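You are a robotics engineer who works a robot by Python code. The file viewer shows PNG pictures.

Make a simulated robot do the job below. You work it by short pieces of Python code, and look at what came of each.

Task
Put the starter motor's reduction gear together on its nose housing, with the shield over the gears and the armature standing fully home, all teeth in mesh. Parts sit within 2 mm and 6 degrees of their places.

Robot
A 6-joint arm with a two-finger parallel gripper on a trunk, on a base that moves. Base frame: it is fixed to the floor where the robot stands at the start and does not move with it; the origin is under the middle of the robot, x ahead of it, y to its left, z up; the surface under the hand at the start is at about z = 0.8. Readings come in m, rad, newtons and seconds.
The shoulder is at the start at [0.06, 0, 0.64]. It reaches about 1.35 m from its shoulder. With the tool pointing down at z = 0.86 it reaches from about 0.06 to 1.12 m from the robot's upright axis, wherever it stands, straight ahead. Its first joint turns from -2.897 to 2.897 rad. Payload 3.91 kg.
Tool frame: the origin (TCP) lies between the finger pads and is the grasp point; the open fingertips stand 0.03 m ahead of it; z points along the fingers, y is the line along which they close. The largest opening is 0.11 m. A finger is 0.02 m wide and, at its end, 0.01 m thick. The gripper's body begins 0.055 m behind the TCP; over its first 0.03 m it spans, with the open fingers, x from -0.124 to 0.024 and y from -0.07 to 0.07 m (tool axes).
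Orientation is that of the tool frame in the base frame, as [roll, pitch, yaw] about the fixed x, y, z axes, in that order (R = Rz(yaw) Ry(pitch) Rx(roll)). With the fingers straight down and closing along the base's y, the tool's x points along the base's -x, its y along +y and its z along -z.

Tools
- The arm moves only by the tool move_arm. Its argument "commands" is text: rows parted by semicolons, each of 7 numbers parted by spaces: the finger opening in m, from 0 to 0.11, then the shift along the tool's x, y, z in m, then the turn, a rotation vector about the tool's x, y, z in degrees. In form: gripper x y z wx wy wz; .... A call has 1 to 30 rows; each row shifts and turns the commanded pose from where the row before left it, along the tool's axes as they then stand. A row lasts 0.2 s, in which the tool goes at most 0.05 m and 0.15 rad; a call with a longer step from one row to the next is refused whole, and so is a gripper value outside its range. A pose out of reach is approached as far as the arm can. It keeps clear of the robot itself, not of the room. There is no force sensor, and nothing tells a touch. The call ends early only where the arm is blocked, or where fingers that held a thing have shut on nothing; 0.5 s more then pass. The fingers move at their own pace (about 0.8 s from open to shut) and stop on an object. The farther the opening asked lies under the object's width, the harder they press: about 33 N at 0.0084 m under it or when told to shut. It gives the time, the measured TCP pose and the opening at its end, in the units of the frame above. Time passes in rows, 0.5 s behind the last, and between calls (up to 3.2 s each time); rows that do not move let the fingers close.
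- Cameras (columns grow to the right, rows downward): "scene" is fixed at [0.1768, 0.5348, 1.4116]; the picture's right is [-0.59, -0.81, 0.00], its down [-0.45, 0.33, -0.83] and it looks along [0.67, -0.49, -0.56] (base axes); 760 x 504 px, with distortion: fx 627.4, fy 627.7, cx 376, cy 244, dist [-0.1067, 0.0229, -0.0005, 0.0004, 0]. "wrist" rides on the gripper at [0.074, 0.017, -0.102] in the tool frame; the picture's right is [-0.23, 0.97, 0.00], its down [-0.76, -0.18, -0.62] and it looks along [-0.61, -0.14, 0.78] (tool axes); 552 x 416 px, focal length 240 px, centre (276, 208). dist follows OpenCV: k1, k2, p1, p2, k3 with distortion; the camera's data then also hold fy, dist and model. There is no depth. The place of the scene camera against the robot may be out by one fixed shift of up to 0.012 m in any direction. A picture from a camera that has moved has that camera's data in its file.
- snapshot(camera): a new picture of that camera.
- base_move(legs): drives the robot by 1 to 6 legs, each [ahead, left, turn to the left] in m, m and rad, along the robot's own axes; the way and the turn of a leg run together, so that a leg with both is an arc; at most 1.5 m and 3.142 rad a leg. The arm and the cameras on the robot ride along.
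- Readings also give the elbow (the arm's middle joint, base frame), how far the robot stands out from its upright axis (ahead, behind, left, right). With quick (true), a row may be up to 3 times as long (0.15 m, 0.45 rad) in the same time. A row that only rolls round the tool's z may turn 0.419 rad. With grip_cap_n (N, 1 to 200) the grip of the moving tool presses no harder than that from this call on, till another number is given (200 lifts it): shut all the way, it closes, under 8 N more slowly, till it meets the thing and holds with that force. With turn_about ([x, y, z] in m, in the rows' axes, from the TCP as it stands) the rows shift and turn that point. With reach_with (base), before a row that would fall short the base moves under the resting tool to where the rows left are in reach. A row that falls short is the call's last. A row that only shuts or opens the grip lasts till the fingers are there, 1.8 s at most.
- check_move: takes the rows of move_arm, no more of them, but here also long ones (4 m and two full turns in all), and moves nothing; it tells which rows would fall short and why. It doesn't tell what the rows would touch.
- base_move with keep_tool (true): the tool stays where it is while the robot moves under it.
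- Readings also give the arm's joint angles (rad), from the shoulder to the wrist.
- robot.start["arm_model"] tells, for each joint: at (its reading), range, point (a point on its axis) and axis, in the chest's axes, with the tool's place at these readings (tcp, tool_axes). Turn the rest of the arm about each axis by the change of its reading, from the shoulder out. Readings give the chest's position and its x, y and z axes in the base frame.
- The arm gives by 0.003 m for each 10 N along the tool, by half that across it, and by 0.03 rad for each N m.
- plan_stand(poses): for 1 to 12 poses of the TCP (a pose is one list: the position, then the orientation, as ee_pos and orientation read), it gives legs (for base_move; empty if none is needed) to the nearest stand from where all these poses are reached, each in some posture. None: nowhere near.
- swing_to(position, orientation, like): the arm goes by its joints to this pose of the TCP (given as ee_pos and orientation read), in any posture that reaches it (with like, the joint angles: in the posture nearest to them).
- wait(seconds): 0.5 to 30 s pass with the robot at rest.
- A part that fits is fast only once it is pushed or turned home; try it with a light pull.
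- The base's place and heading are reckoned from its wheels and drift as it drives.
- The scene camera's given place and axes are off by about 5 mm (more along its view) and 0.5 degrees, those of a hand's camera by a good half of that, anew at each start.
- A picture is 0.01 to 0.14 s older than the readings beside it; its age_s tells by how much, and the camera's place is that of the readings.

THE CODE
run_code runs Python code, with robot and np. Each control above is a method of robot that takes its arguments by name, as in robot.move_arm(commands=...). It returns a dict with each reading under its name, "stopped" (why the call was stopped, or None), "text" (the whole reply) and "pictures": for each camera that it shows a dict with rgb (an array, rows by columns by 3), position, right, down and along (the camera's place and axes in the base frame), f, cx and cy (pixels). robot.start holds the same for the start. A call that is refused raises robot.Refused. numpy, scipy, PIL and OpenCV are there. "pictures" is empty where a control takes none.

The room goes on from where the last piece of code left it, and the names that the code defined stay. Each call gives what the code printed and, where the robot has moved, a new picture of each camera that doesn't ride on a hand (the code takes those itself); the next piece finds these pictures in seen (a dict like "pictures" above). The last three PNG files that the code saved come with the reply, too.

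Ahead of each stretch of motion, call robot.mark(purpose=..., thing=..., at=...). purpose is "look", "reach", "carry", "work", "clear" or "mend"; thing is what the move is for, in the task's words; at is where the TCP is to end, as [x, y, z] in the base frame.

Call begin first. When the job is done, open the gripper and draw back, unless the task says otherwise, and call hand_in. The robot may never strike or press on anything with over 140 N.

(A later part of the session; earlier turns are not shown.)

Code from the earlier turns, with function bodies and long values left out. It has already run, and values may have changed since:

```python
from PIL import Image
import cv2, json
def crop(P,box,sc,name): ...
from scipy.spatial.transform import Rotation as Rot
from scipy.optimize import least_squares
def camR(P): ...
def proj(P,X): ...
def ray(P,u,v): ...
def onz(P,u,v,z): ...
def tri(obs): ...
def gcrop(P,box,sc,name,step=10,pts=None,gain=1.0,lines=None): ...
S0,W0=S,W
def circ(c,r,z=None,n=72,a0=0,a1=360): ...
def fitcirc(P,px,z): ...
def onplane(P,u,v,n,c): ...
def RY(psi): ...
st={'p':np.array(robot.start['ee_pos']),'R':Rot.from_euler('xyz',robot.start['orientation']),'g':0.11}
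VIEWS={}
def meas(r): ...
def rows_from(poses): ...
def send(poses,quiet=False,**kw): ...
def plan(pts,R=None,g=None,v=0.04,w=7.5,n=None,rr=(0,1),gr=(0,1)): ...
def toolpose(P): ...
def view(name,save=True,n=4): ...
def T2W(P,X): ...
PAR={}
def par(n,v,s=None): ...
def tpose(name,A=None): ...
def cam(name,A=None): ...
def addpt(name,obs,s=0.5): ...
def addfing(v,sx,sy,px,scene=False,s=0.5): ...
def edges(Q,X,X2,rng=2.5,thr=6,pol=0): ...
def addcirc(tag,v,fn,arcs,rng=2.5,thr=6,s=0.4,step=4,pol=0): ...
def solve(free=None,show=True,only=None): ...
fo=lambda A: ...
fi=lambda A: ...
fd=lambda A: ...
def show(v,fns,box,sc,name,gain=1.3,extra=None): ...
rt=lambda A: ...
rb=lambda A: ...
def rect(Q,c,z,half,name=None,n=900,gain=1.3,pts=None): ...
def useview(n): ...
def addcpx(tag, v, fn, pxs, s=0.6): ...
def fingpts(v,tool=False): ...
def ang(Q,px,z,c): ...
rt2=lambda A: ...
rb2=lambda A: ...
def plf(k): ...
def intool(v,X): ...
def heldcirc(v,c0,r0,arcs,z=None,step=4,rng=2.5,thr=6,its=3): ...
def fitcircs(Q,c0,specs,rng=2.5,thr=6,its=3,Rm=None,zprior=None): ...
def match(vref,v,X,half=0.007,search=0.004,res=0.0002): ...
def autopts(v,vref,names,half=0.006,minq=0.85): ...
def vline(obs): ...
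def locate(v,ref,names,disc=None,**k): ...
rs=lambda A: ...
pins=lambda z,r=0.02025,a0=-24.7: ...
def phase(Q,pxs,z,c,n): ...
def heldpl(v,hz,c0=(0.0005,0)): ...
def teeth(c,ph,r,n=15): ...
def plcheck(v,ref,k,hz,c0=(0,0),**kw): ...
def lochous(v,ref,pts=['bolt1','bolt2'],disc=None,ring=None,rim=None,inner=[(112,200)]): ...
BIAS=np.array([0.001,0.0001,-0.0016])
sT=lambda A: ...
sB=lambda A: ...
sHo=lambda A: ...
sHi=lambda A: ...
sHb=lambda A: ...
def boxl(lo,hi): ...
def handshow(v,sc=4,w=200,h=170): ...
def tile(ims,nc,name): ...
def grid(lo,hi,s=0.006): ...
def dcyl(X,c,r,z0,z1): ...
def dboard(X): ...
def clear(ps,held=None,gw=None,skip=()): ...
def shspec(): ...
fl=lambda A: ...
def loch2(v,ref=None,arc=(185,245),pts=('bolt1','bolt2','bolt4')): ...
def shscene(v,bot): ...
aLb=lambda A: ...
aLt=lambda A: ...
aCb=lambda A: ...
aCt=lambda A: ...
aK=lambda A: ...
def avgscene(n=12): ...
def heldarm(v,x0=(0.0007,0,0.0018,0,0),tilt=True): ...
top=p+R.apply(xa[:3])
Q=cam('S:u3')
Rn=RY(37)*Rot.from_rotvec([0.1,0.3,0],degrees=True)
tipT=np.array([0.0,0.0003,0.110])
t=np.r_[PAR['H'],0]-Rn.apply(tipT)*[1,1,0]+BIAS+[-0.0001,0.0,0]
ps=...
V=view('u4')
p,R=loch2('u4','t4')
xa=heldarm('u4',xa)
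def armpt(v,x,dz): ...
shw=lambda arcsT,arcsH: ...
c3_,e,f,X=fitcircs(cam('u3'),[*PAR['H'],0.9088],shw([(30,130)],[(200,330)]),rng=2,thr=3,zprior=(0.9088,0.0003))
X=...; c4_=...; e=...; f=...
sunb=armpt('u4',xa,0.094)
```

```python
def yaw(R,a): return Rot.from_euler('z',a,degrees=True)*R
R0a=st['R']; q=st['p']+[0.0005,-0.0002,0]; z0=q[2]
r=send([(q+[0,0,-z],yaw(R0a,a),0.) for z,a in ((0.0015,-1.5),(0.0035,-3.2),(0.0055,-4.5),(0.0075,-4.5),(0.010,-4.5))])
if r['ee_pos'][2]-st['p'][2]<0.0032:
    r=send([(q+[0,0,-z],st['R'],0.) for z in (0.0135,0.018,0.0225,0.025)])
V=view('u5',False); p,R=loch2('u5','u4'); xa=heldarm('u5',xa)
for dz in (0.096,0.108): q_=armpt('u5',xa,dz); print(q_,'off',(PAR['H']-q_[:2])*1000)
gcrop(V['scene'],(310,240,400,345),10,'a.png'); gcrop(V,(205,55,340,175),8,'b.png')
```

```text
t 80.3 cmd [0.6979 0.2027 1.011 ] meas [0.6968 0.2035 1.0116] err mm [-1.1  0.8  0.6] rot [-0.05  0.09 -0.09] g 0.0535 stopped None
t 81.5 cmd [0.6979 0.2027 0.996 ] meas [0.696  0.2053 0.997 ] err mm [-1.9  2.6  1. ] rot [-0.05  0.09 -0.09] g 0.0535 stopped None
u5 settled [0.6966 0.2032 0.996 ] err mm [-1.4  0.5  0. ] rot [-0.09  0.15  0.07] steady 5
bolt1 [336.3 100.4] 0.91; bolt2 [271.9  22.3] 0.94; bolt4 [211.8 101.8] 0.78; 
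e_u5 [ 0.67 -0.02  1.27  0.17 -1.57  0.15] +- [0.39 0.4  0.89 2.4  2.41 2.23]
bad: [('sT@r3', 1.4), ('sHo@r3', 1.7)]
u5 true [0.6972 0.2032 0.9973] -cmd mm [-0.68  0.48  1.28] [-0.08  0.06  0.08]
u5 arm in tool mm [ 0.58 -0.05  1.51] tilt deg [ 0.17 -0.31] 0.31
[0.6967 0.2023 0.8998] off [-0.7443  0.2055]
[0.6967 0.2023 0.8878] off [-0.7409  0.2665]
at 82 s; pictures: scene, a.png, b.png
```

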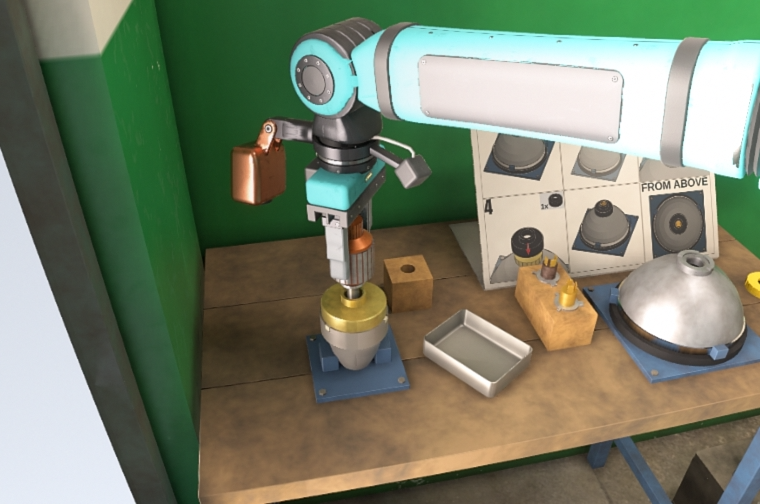

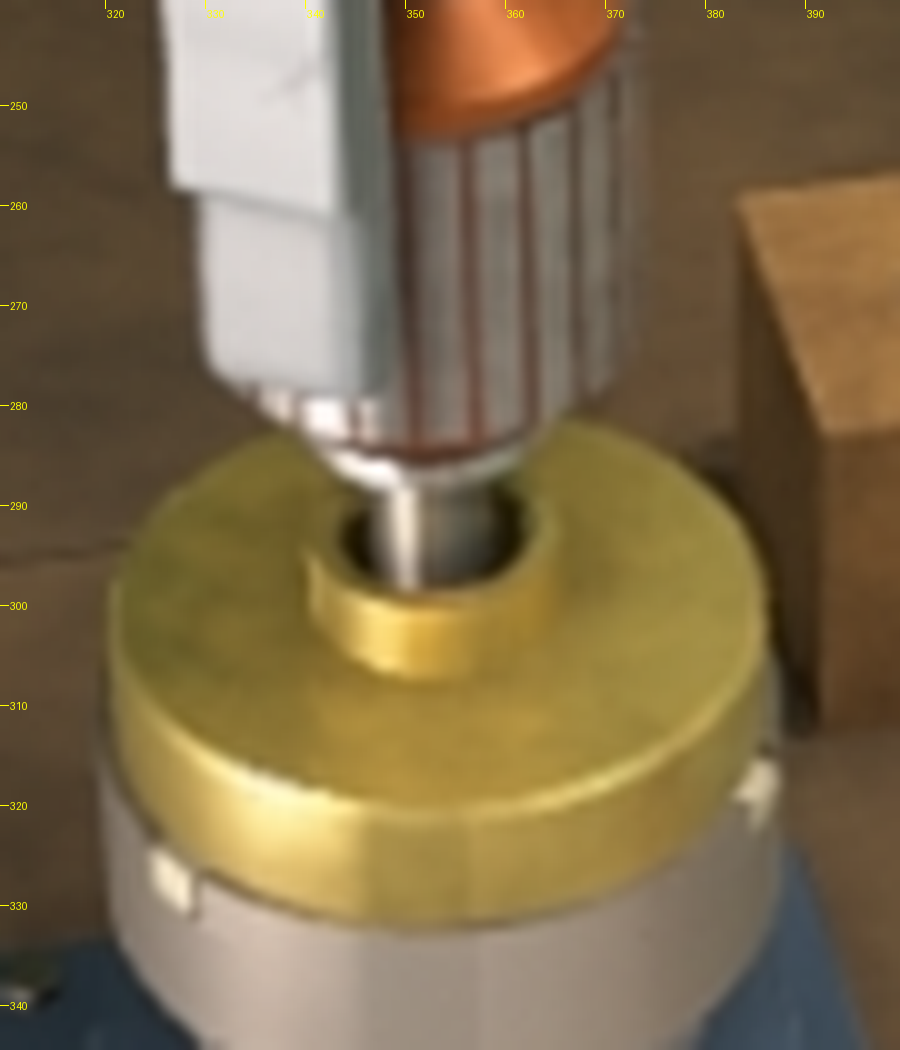

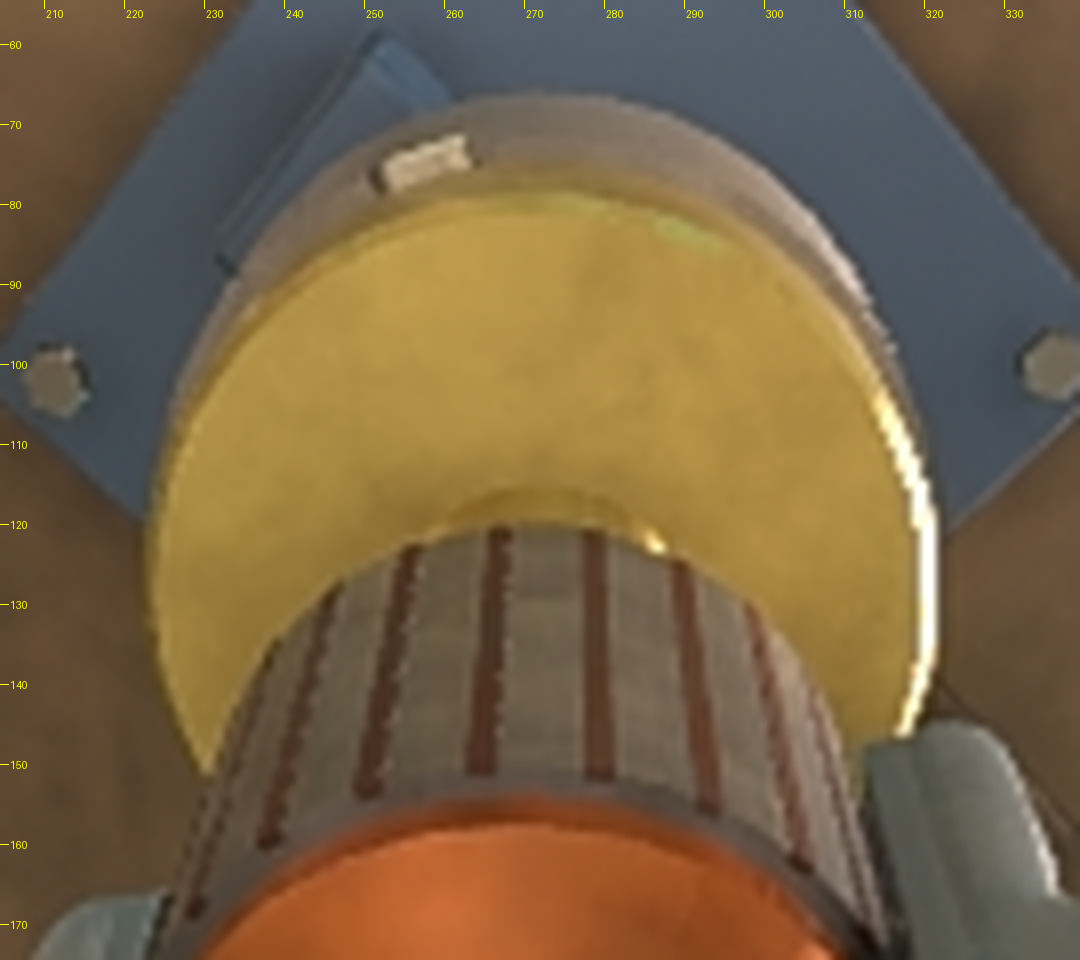

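```python
q=st['p']+[-0.0004,0.0001,0]
r=send([(q+[0,0,-z],st['R'],0.) for z in (0.001,0.0025,0.004,0.0055,0.007)])
if r['ee_pos'][2]-st['p'][2]<0.0025:
    r=send([(q+[0,0,-z],st['R'],0.) for z in (0.009,0.0115,0.014,0.016)])
V=view('u6',False); p,R=loch2('u6','u5'); xa=heldarm('u6',xa)
for dz in (0,0.0574,0.096,0.108): q_=armpt('u6',xa,dz); print(dz,q_,'off',(PAR['H']-q_[:2])*1000)
gcrop(V['scene'],(310,240,400,345),10,'a.png'); gcrop(V,(205,55,340,175),8,'b.png')
```

```text
t 82.8 cmd [0.6975 0.2028 0.989 ] meas [0.6937 0.2027 0.9911] err mm [-3.8 -0.1  2.1] rot [-0.05  0.09 -0.09] g 0.0535 stopped None
t 83.9 cmd [0.6975 0.2028 0.98  ] meas [0.6953 0.2047 0.9833] err mm [-2.2  1.9  3.3] rot [ 0.05 -0.06 -0.04] g 0.0535 stopped None
u6 settled [0.6964 0.2038 0.9835] err mm [-1.1  0.9  3.5] rot [-0.05 -0.04  0.05] steady 5
bolt1 [338.6 104.3] 0.83; bolt2 [271.3  23.5] 0.96; bolt4 [207.9 106.6] 0.76; 
e_u6 [-0.38 -0.39 -0.92  0.27 -0.4  -0.78] +- [0.34 0.37 0.76 2.36 2.28 2.22]
bad: [('sT@r3', 1.4), ('sHo@r3', 1.7)]
u6 true [0.696  0.2034 0.9825] -cmd mm [-1.49  0.55  2.54] [-0.03 -0.06  0.01]
u6 arm in tool mm [ 0.53 -0.04  1.52] tilt deg [ 0.16 -0.38] 0.49
0 [0.6956 0.203  0.981 ] off [ 0.3938 -0.4867]
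0.0574 [0.6958 0.2028 0.9236] off [ 0.2341 -0.2879]
0.096 [0.6959 0.2027 0.885 ] off [ 0.1268 -0.1542]
0.108 [0.6959 0.2027 0.873 ] off [ 0.0934 -0.1127]
at 84 s; pictures: scene, a.png, b.png
```

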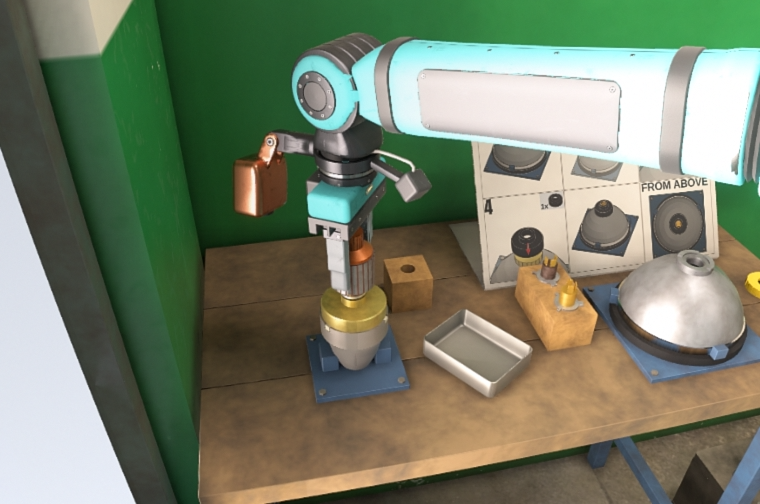

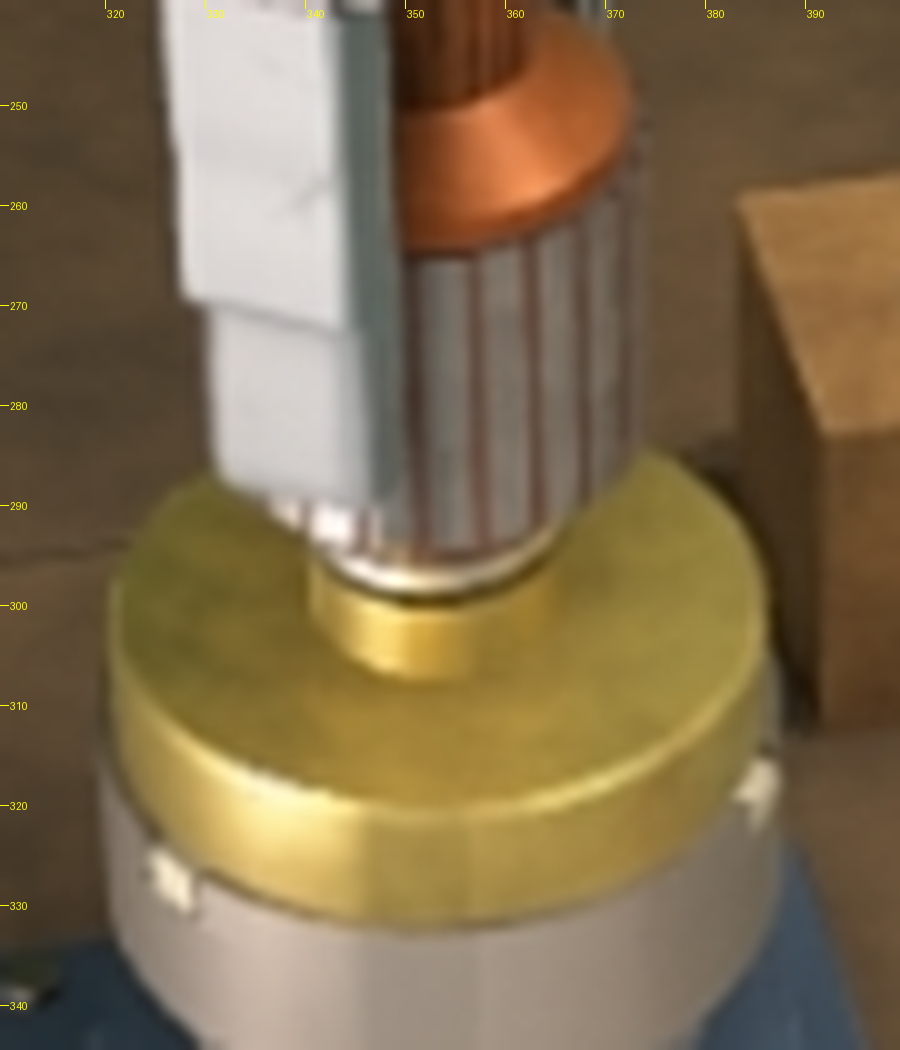

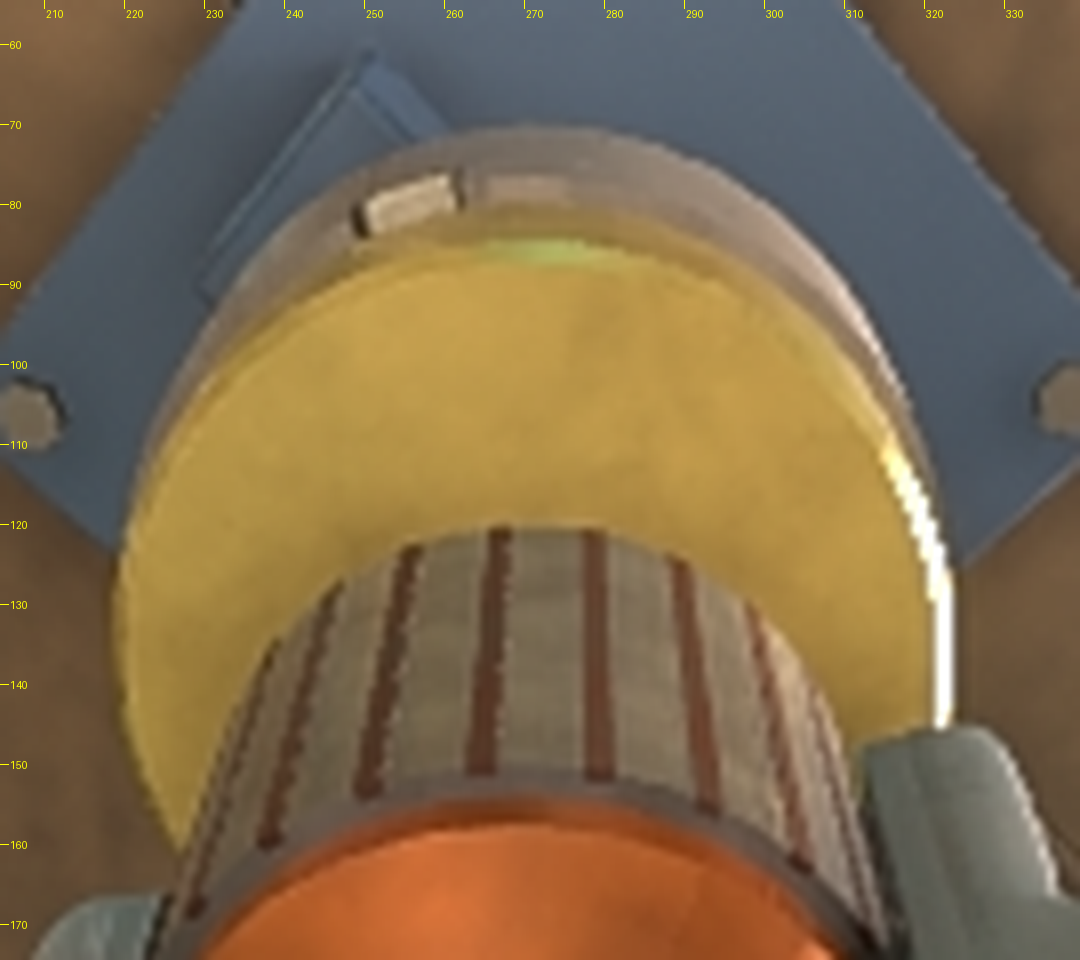

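```python
robot.mark(purpose='work',thing='armature',at=[0.6962,0.203,0.982])
r=send([(st['p']+[0.0002,-0.0002,-z],st['R'],0.) for z in (0.002,0.004)])
V=view('u7',False); p,R=loch2('u7','u6'); xa=heldarm('u7',xa)
for dz in (0,0.0574,0.096,0.108): q_=armpt('u7',xa,dz); print(dz,q_,'off',(PAR['H']-q_[:2])*1000)
def shift(a,b,box):
    A=VIEWS[a]['scene']['rgb'][box[1]:box[3],box[0]:box[2]].mean(2).astype(np.float32); B=VIEWS[b]['scene']['rgb'][box[1]:box[3],box[0]:box[2]].mean(2).astype(np.float32)
    return cv2.findTransformECC(A,B,np.eye(2,3,dtype=np.float32),cv2.MOTION_TRANSLATION,(3,100,1e-6),None,1)[1][:,2]
print(shift('u6','u7',(350,240,378,292)))
Q=cam('S:u4')
L=[proj(Q,circ(armpt('u4',xa,dz),r0,a0=60,a1=235)) for dz,r0 in [(0.0574,0.016),(0.084,0.0071),(0.096,0.0071),(0.095,0.0103),(0.108,0.0025)]]
gcrop(Q,(335,262,370,305),24,'b.png',lines=L,step=5)
gcrop(V['scene'],(310,240,400,345),10,'a.png')
```

```text
t 84.7 cmd [0.6977 0.2026 0.976 ] meas [0.6946 0.2036 0.9822] err mm [-3.1  1.   6.2] rot [ 0.42 -0.09  0.02] g 0.0535 stopped None
u7 settled [0.697  0.2026 0.9819] err mm [-0.7  0.   5.9] rot [ 0.3  -0.02  0.01] steady 5
bolt1 [338.6 104.5] 0.97; bolt2 [270.9  23.5] 0.97; bolt4 [207.5 106.5] 0.94; 
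e_u7 [-0.83  0.1  -0.34 -0.23 -0.15  0.42] +- [0.34 0.36 0.68 2.32 2.26 2.12]
bad: [('sT@r3', 1.4), ('sHo@r3', 1.7)]
u7 true [0.6962 0.2027 0.9816] -cmd mm [-1.56  0.11  5.55] [ 0.29 -0.03  0.03]
u7 arm in tool mm [0.56 0.01 1.45] tilt deg [ 0.08 -0.45] 0.44
0 [0.6957 0.2024 0.9801] off [0.3108 0.1188]
0.0574 [0.6958 0.2027 0.9227] off [ 0.1756 -0.1083]
0.096 [0.6959 0.2028 0.8841] off [ 0.0847 -0.2611]
0.108 [0.6959 0.2029 0.8721] off [ 0.0564 -0.3086]
[0.2735 0.5339]
at 85 s; pictures: scene, b.png, a.png
```

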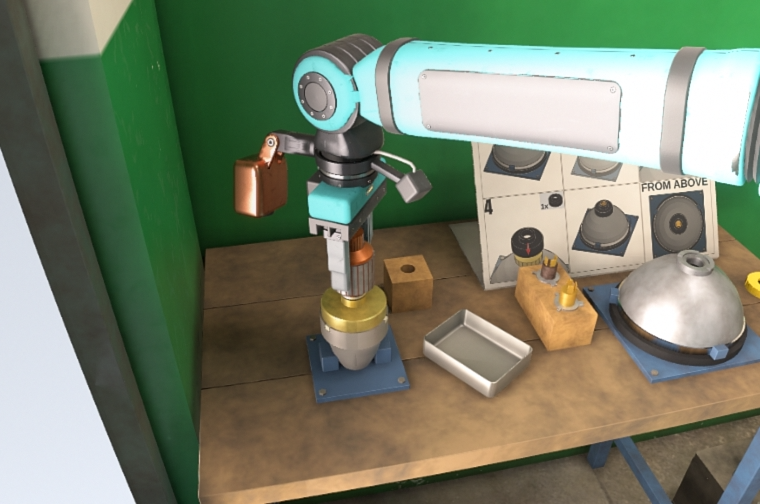

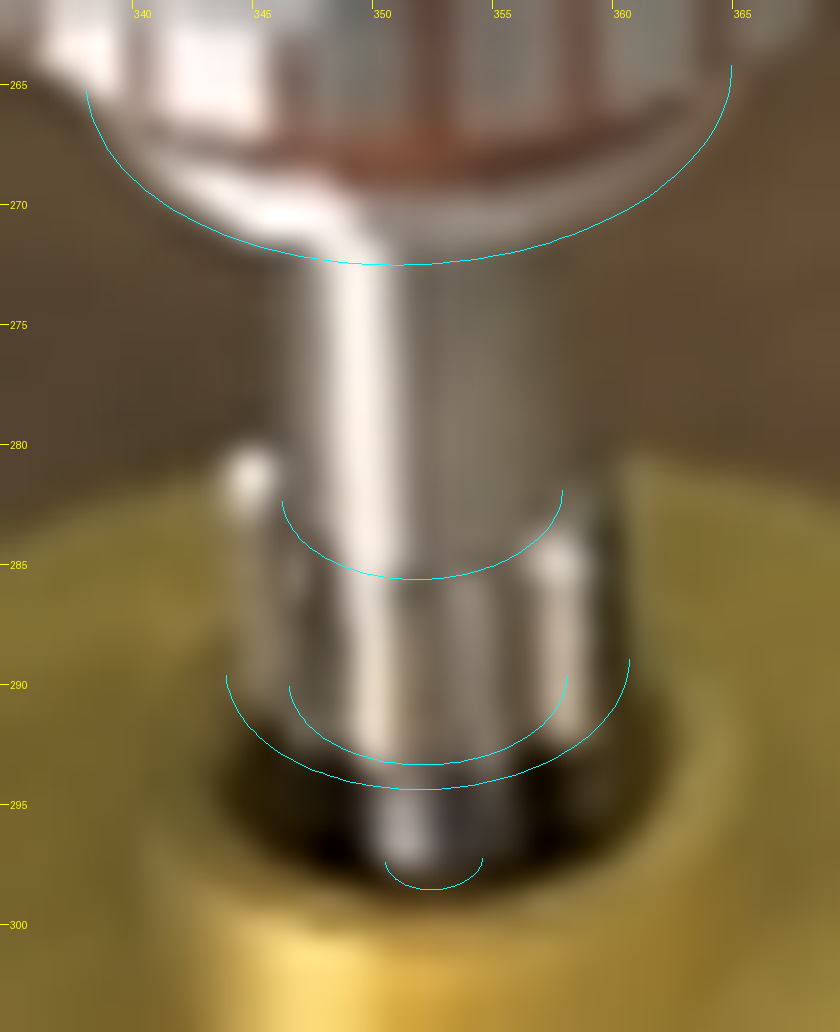

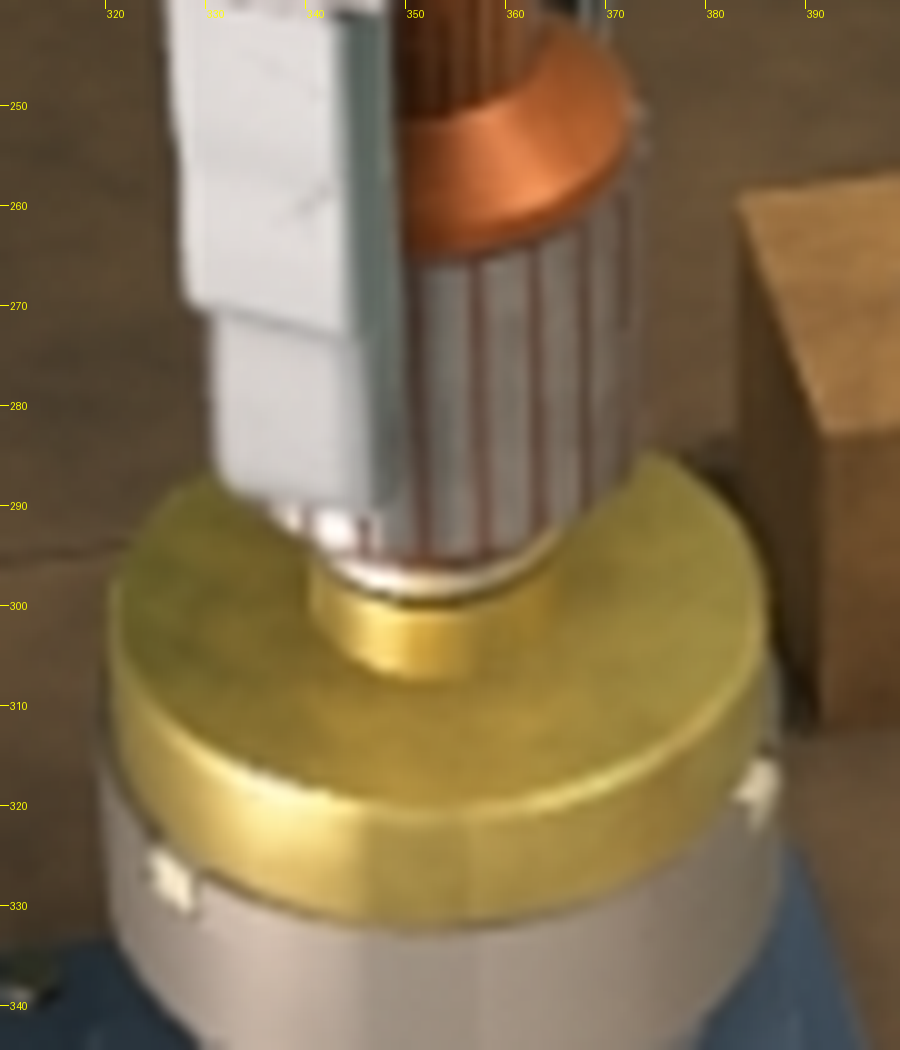

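```python
robot.mark(purpose='clear',thing='armature',at=[0.64,0.16,1.10])
q=st['p']+[0,0,0.0035]
r=send([(q,st['R'],0.),(q,st['R'],0.06),(q,st['R'],0.08)])
V=view('u8',False); p,R=loch2('u8','u7'); xb=heldarm('u8',xa)
for dz in (0,0.0574,0.096,0.108): q_=armpt('u8',xb,dz); print(dz,q_,'off',(PAR['H']-q_[:2])*1000)
print(shift('u7','u8',(352,245,378,292)))
gcrop(V['scene'],(300,220,410,345),8,'a.png'); gcrop(V,(185,55,365,260),5,'b.png')
```

```text
t 85.7 cmd [0.6977 0.2026 0.9795] meas [0.6944 0.2031 0.982 ] err mm [-3.3  0.5  2.5] rot [ 0.1  -0.02 -0.09] g 0.0802 stopped None
u8 settled [0.6968 0.2022 0.9817] err mm [-0.9 -0.4  2.2] rot [0.21 0.18 0.11] steady 5
bolt1 [338.6 106. ] 0.83; bolt2 [271.2  25. ] 0.94; bolt4 [208.1 107.6] 0.95; 
e_u8 [-0.74  0.08 -0.23 -0.25  1.29  0.05] +- [0.35 0.37 0.67 2.33 2.34 2.17]
bad: [('sT@r3', 1.4), ('sHo@r3', 1.7)]
u8 true [0.6961 0.2023 0.9815] -cmd mm [-1.67 -0.34  1.97] [0.2  0.25 0.11]
u8 arm in tool mm [-0.16  0.07  1.59] tilt deg [ 0.04 -0.41] 0.44
0 [0.6961 0.2024 0.9799] off [-0.139   0.1378]
0.0574 [0.6959 0.2026 0.9225] off [ 0.0584 -0.0079]
0.096 [0.6958 0.2027 0.8839] off [ 0.1912 -0.106 ]
0.108 [0.6958 0.2027 0.8719] off [ 0.2325 -0.1365]
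[ 0.0635 -0.0743]
at 86 s; pictures: scene, a.png, b.png
```

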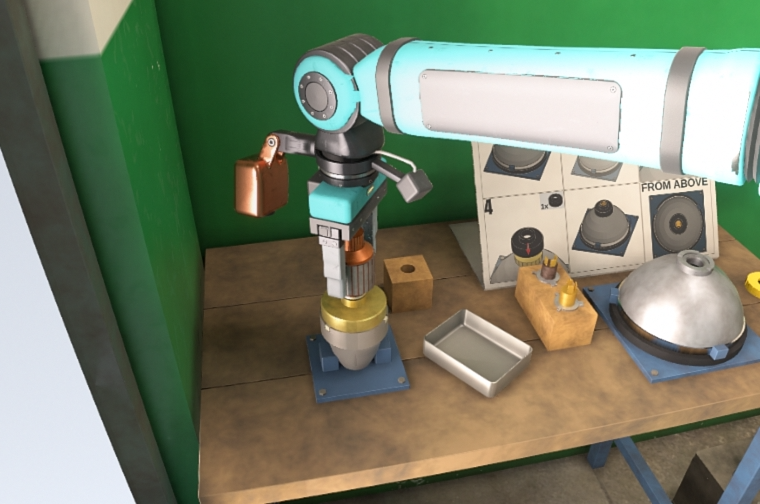

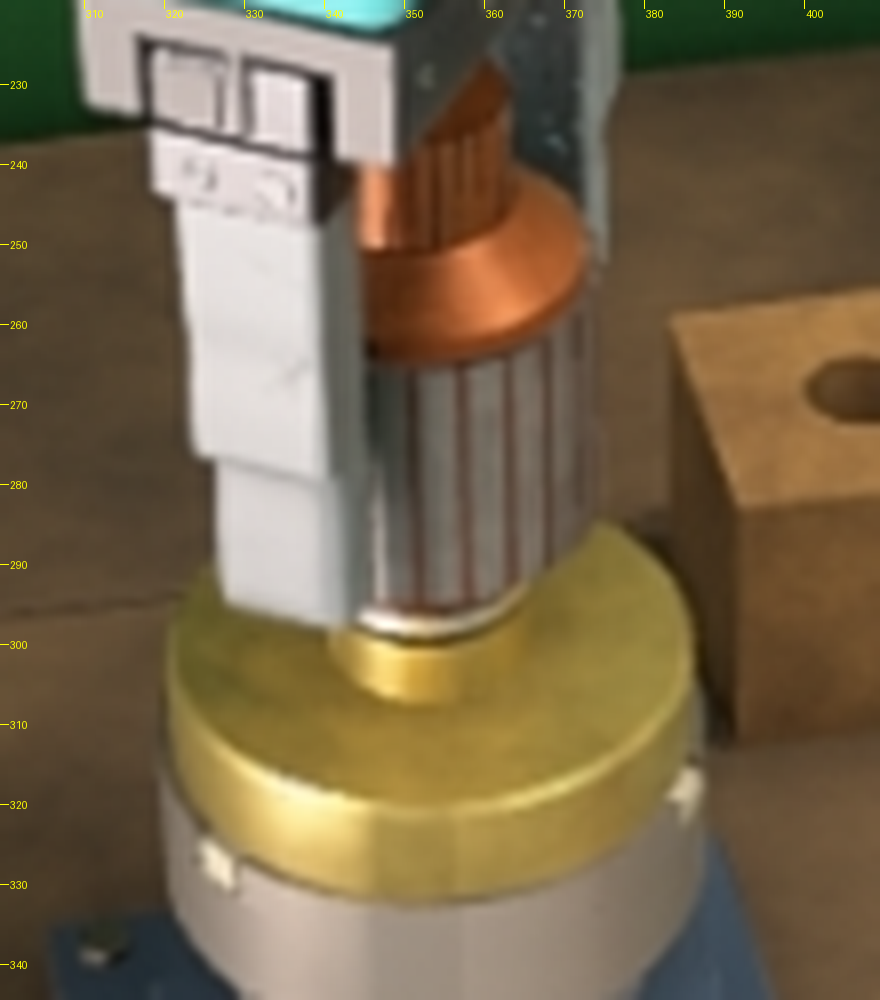

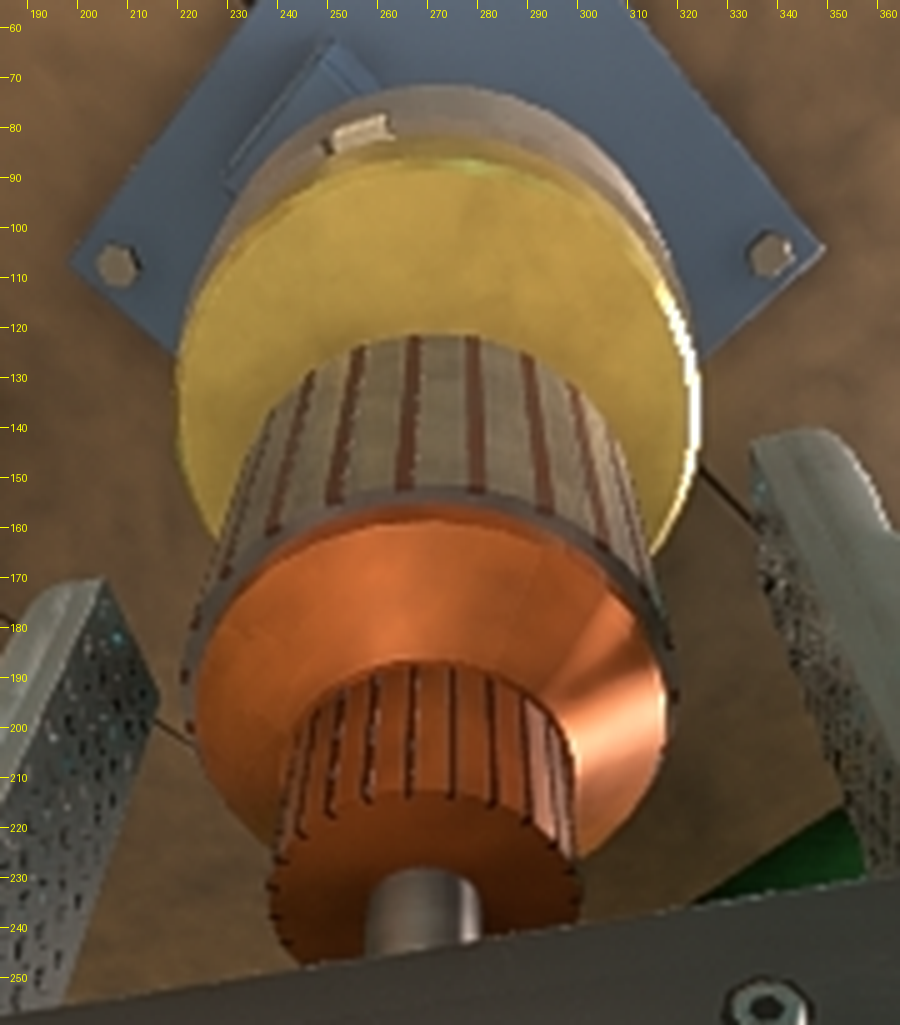

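```python
robot.mark(purpose='clear',thing='armature',at=[0.66,0.17,1.14])
r=send(plan([(*st['p'][:2],1.11),(0.66,0.17,1.14)],g=0.11,gr=(0,0.5),v=0.03))
V=view('end'); V['scene']['rgb']=avgscene().round().astype(np.uint8)
H=PAR['H']; dzA=0.9801-PAR['AL'][2]
ex=np.r_[circ((*H,PAR['AL'][2]+dzA),PAR['AL'][0],n=37),circ((*H,PAR['AC'][2]+dzA),PAR['AC'][0],n=25),circ((*H,PAR['armtop'][2]+dzA),0.004,n=9),circ((*H,0.8925),0.0412,n=25,a0=70,a1=230)]
show('S:end',[],(300,205,410,355),7,'a.png',gain=1.1,extra=ex)
a=V['scene']['rgb'].astype(float); b=S0['rgb'].astype(float)
dif=np.abs(a/a[420:460,250:400].mean()-b/b[420:460,250:400].mean()).mean(2)
Image.fromarray(np.clip(dif*400,0,255).astype(np.uint8)).resize((1216,806)).save('c.png')
```

```text
t 87.9 cmd [0.66 0.17 1.14] meas [0.6583 0.17   1.1433] err mm [-1.7  0.   3.3] rot [ 0.14  0.14 -0.04] g 0.1101 stopped None
end settled [0.6592 0.1699 1.1437] err mm [-0.8 -0.1  3.7] rot [0.05 0.25 0.09] steady 5
at 88 s; pictures: scene, w.png, a.png, c.png
```

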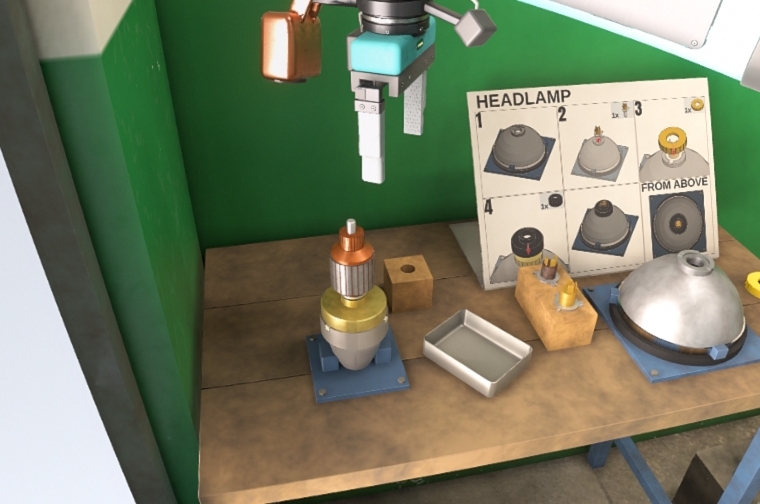

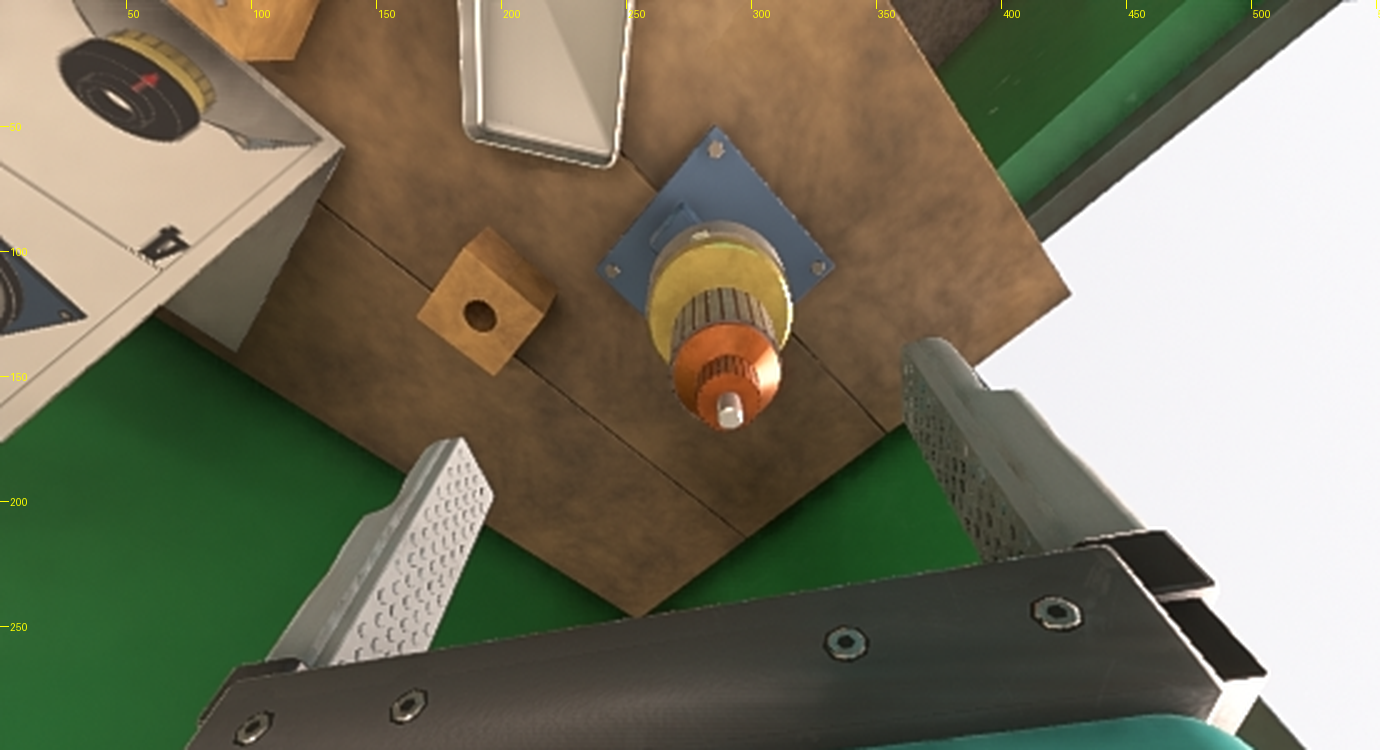

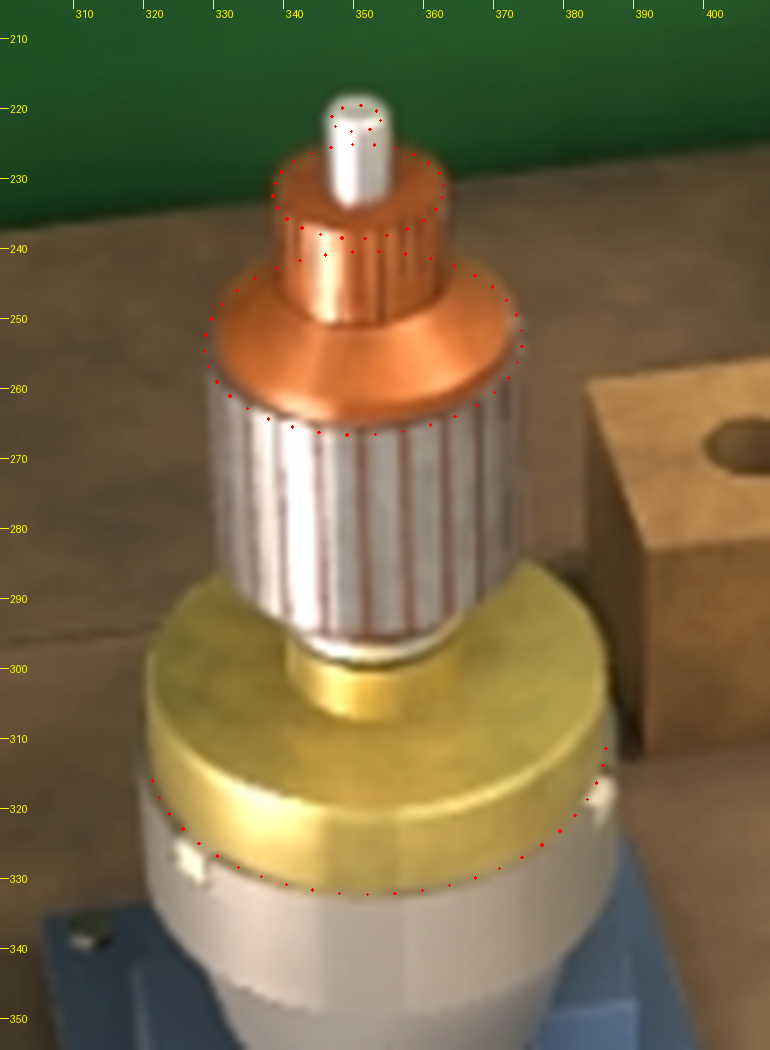

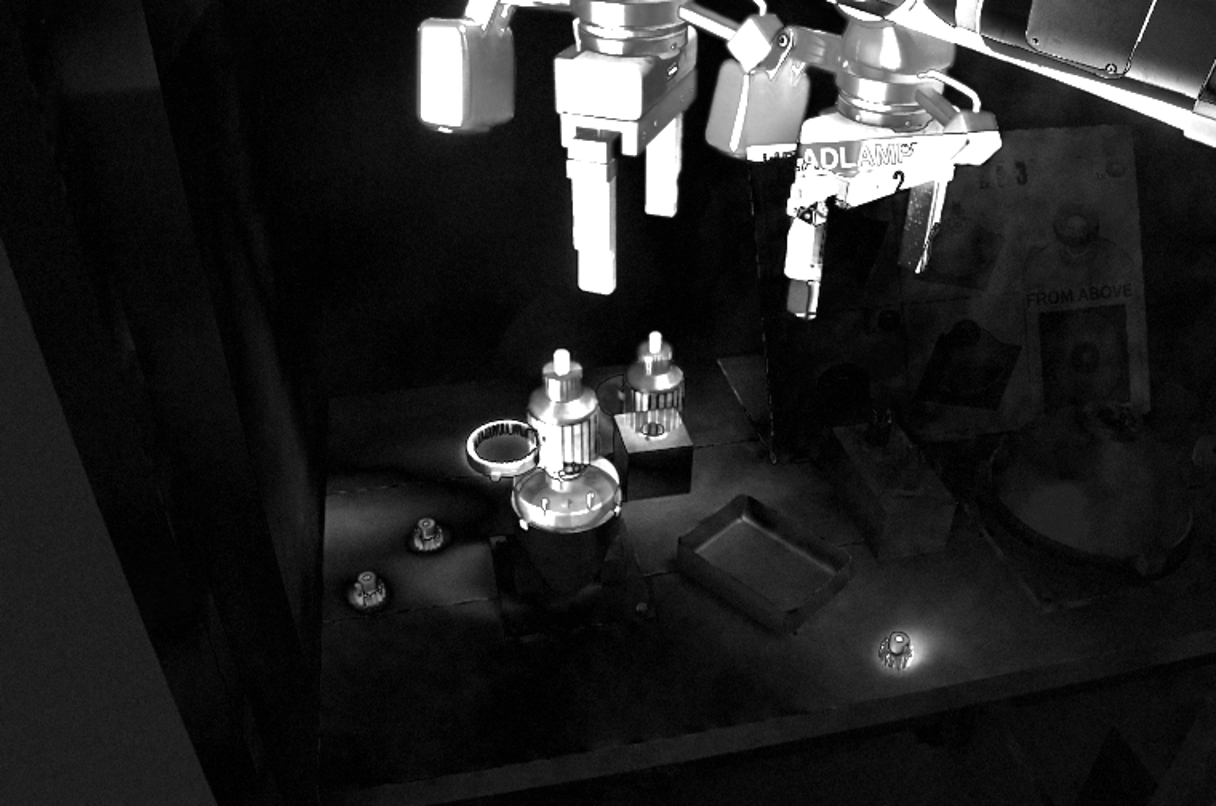

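Request:
hand_in()

```text
Handed in.
```

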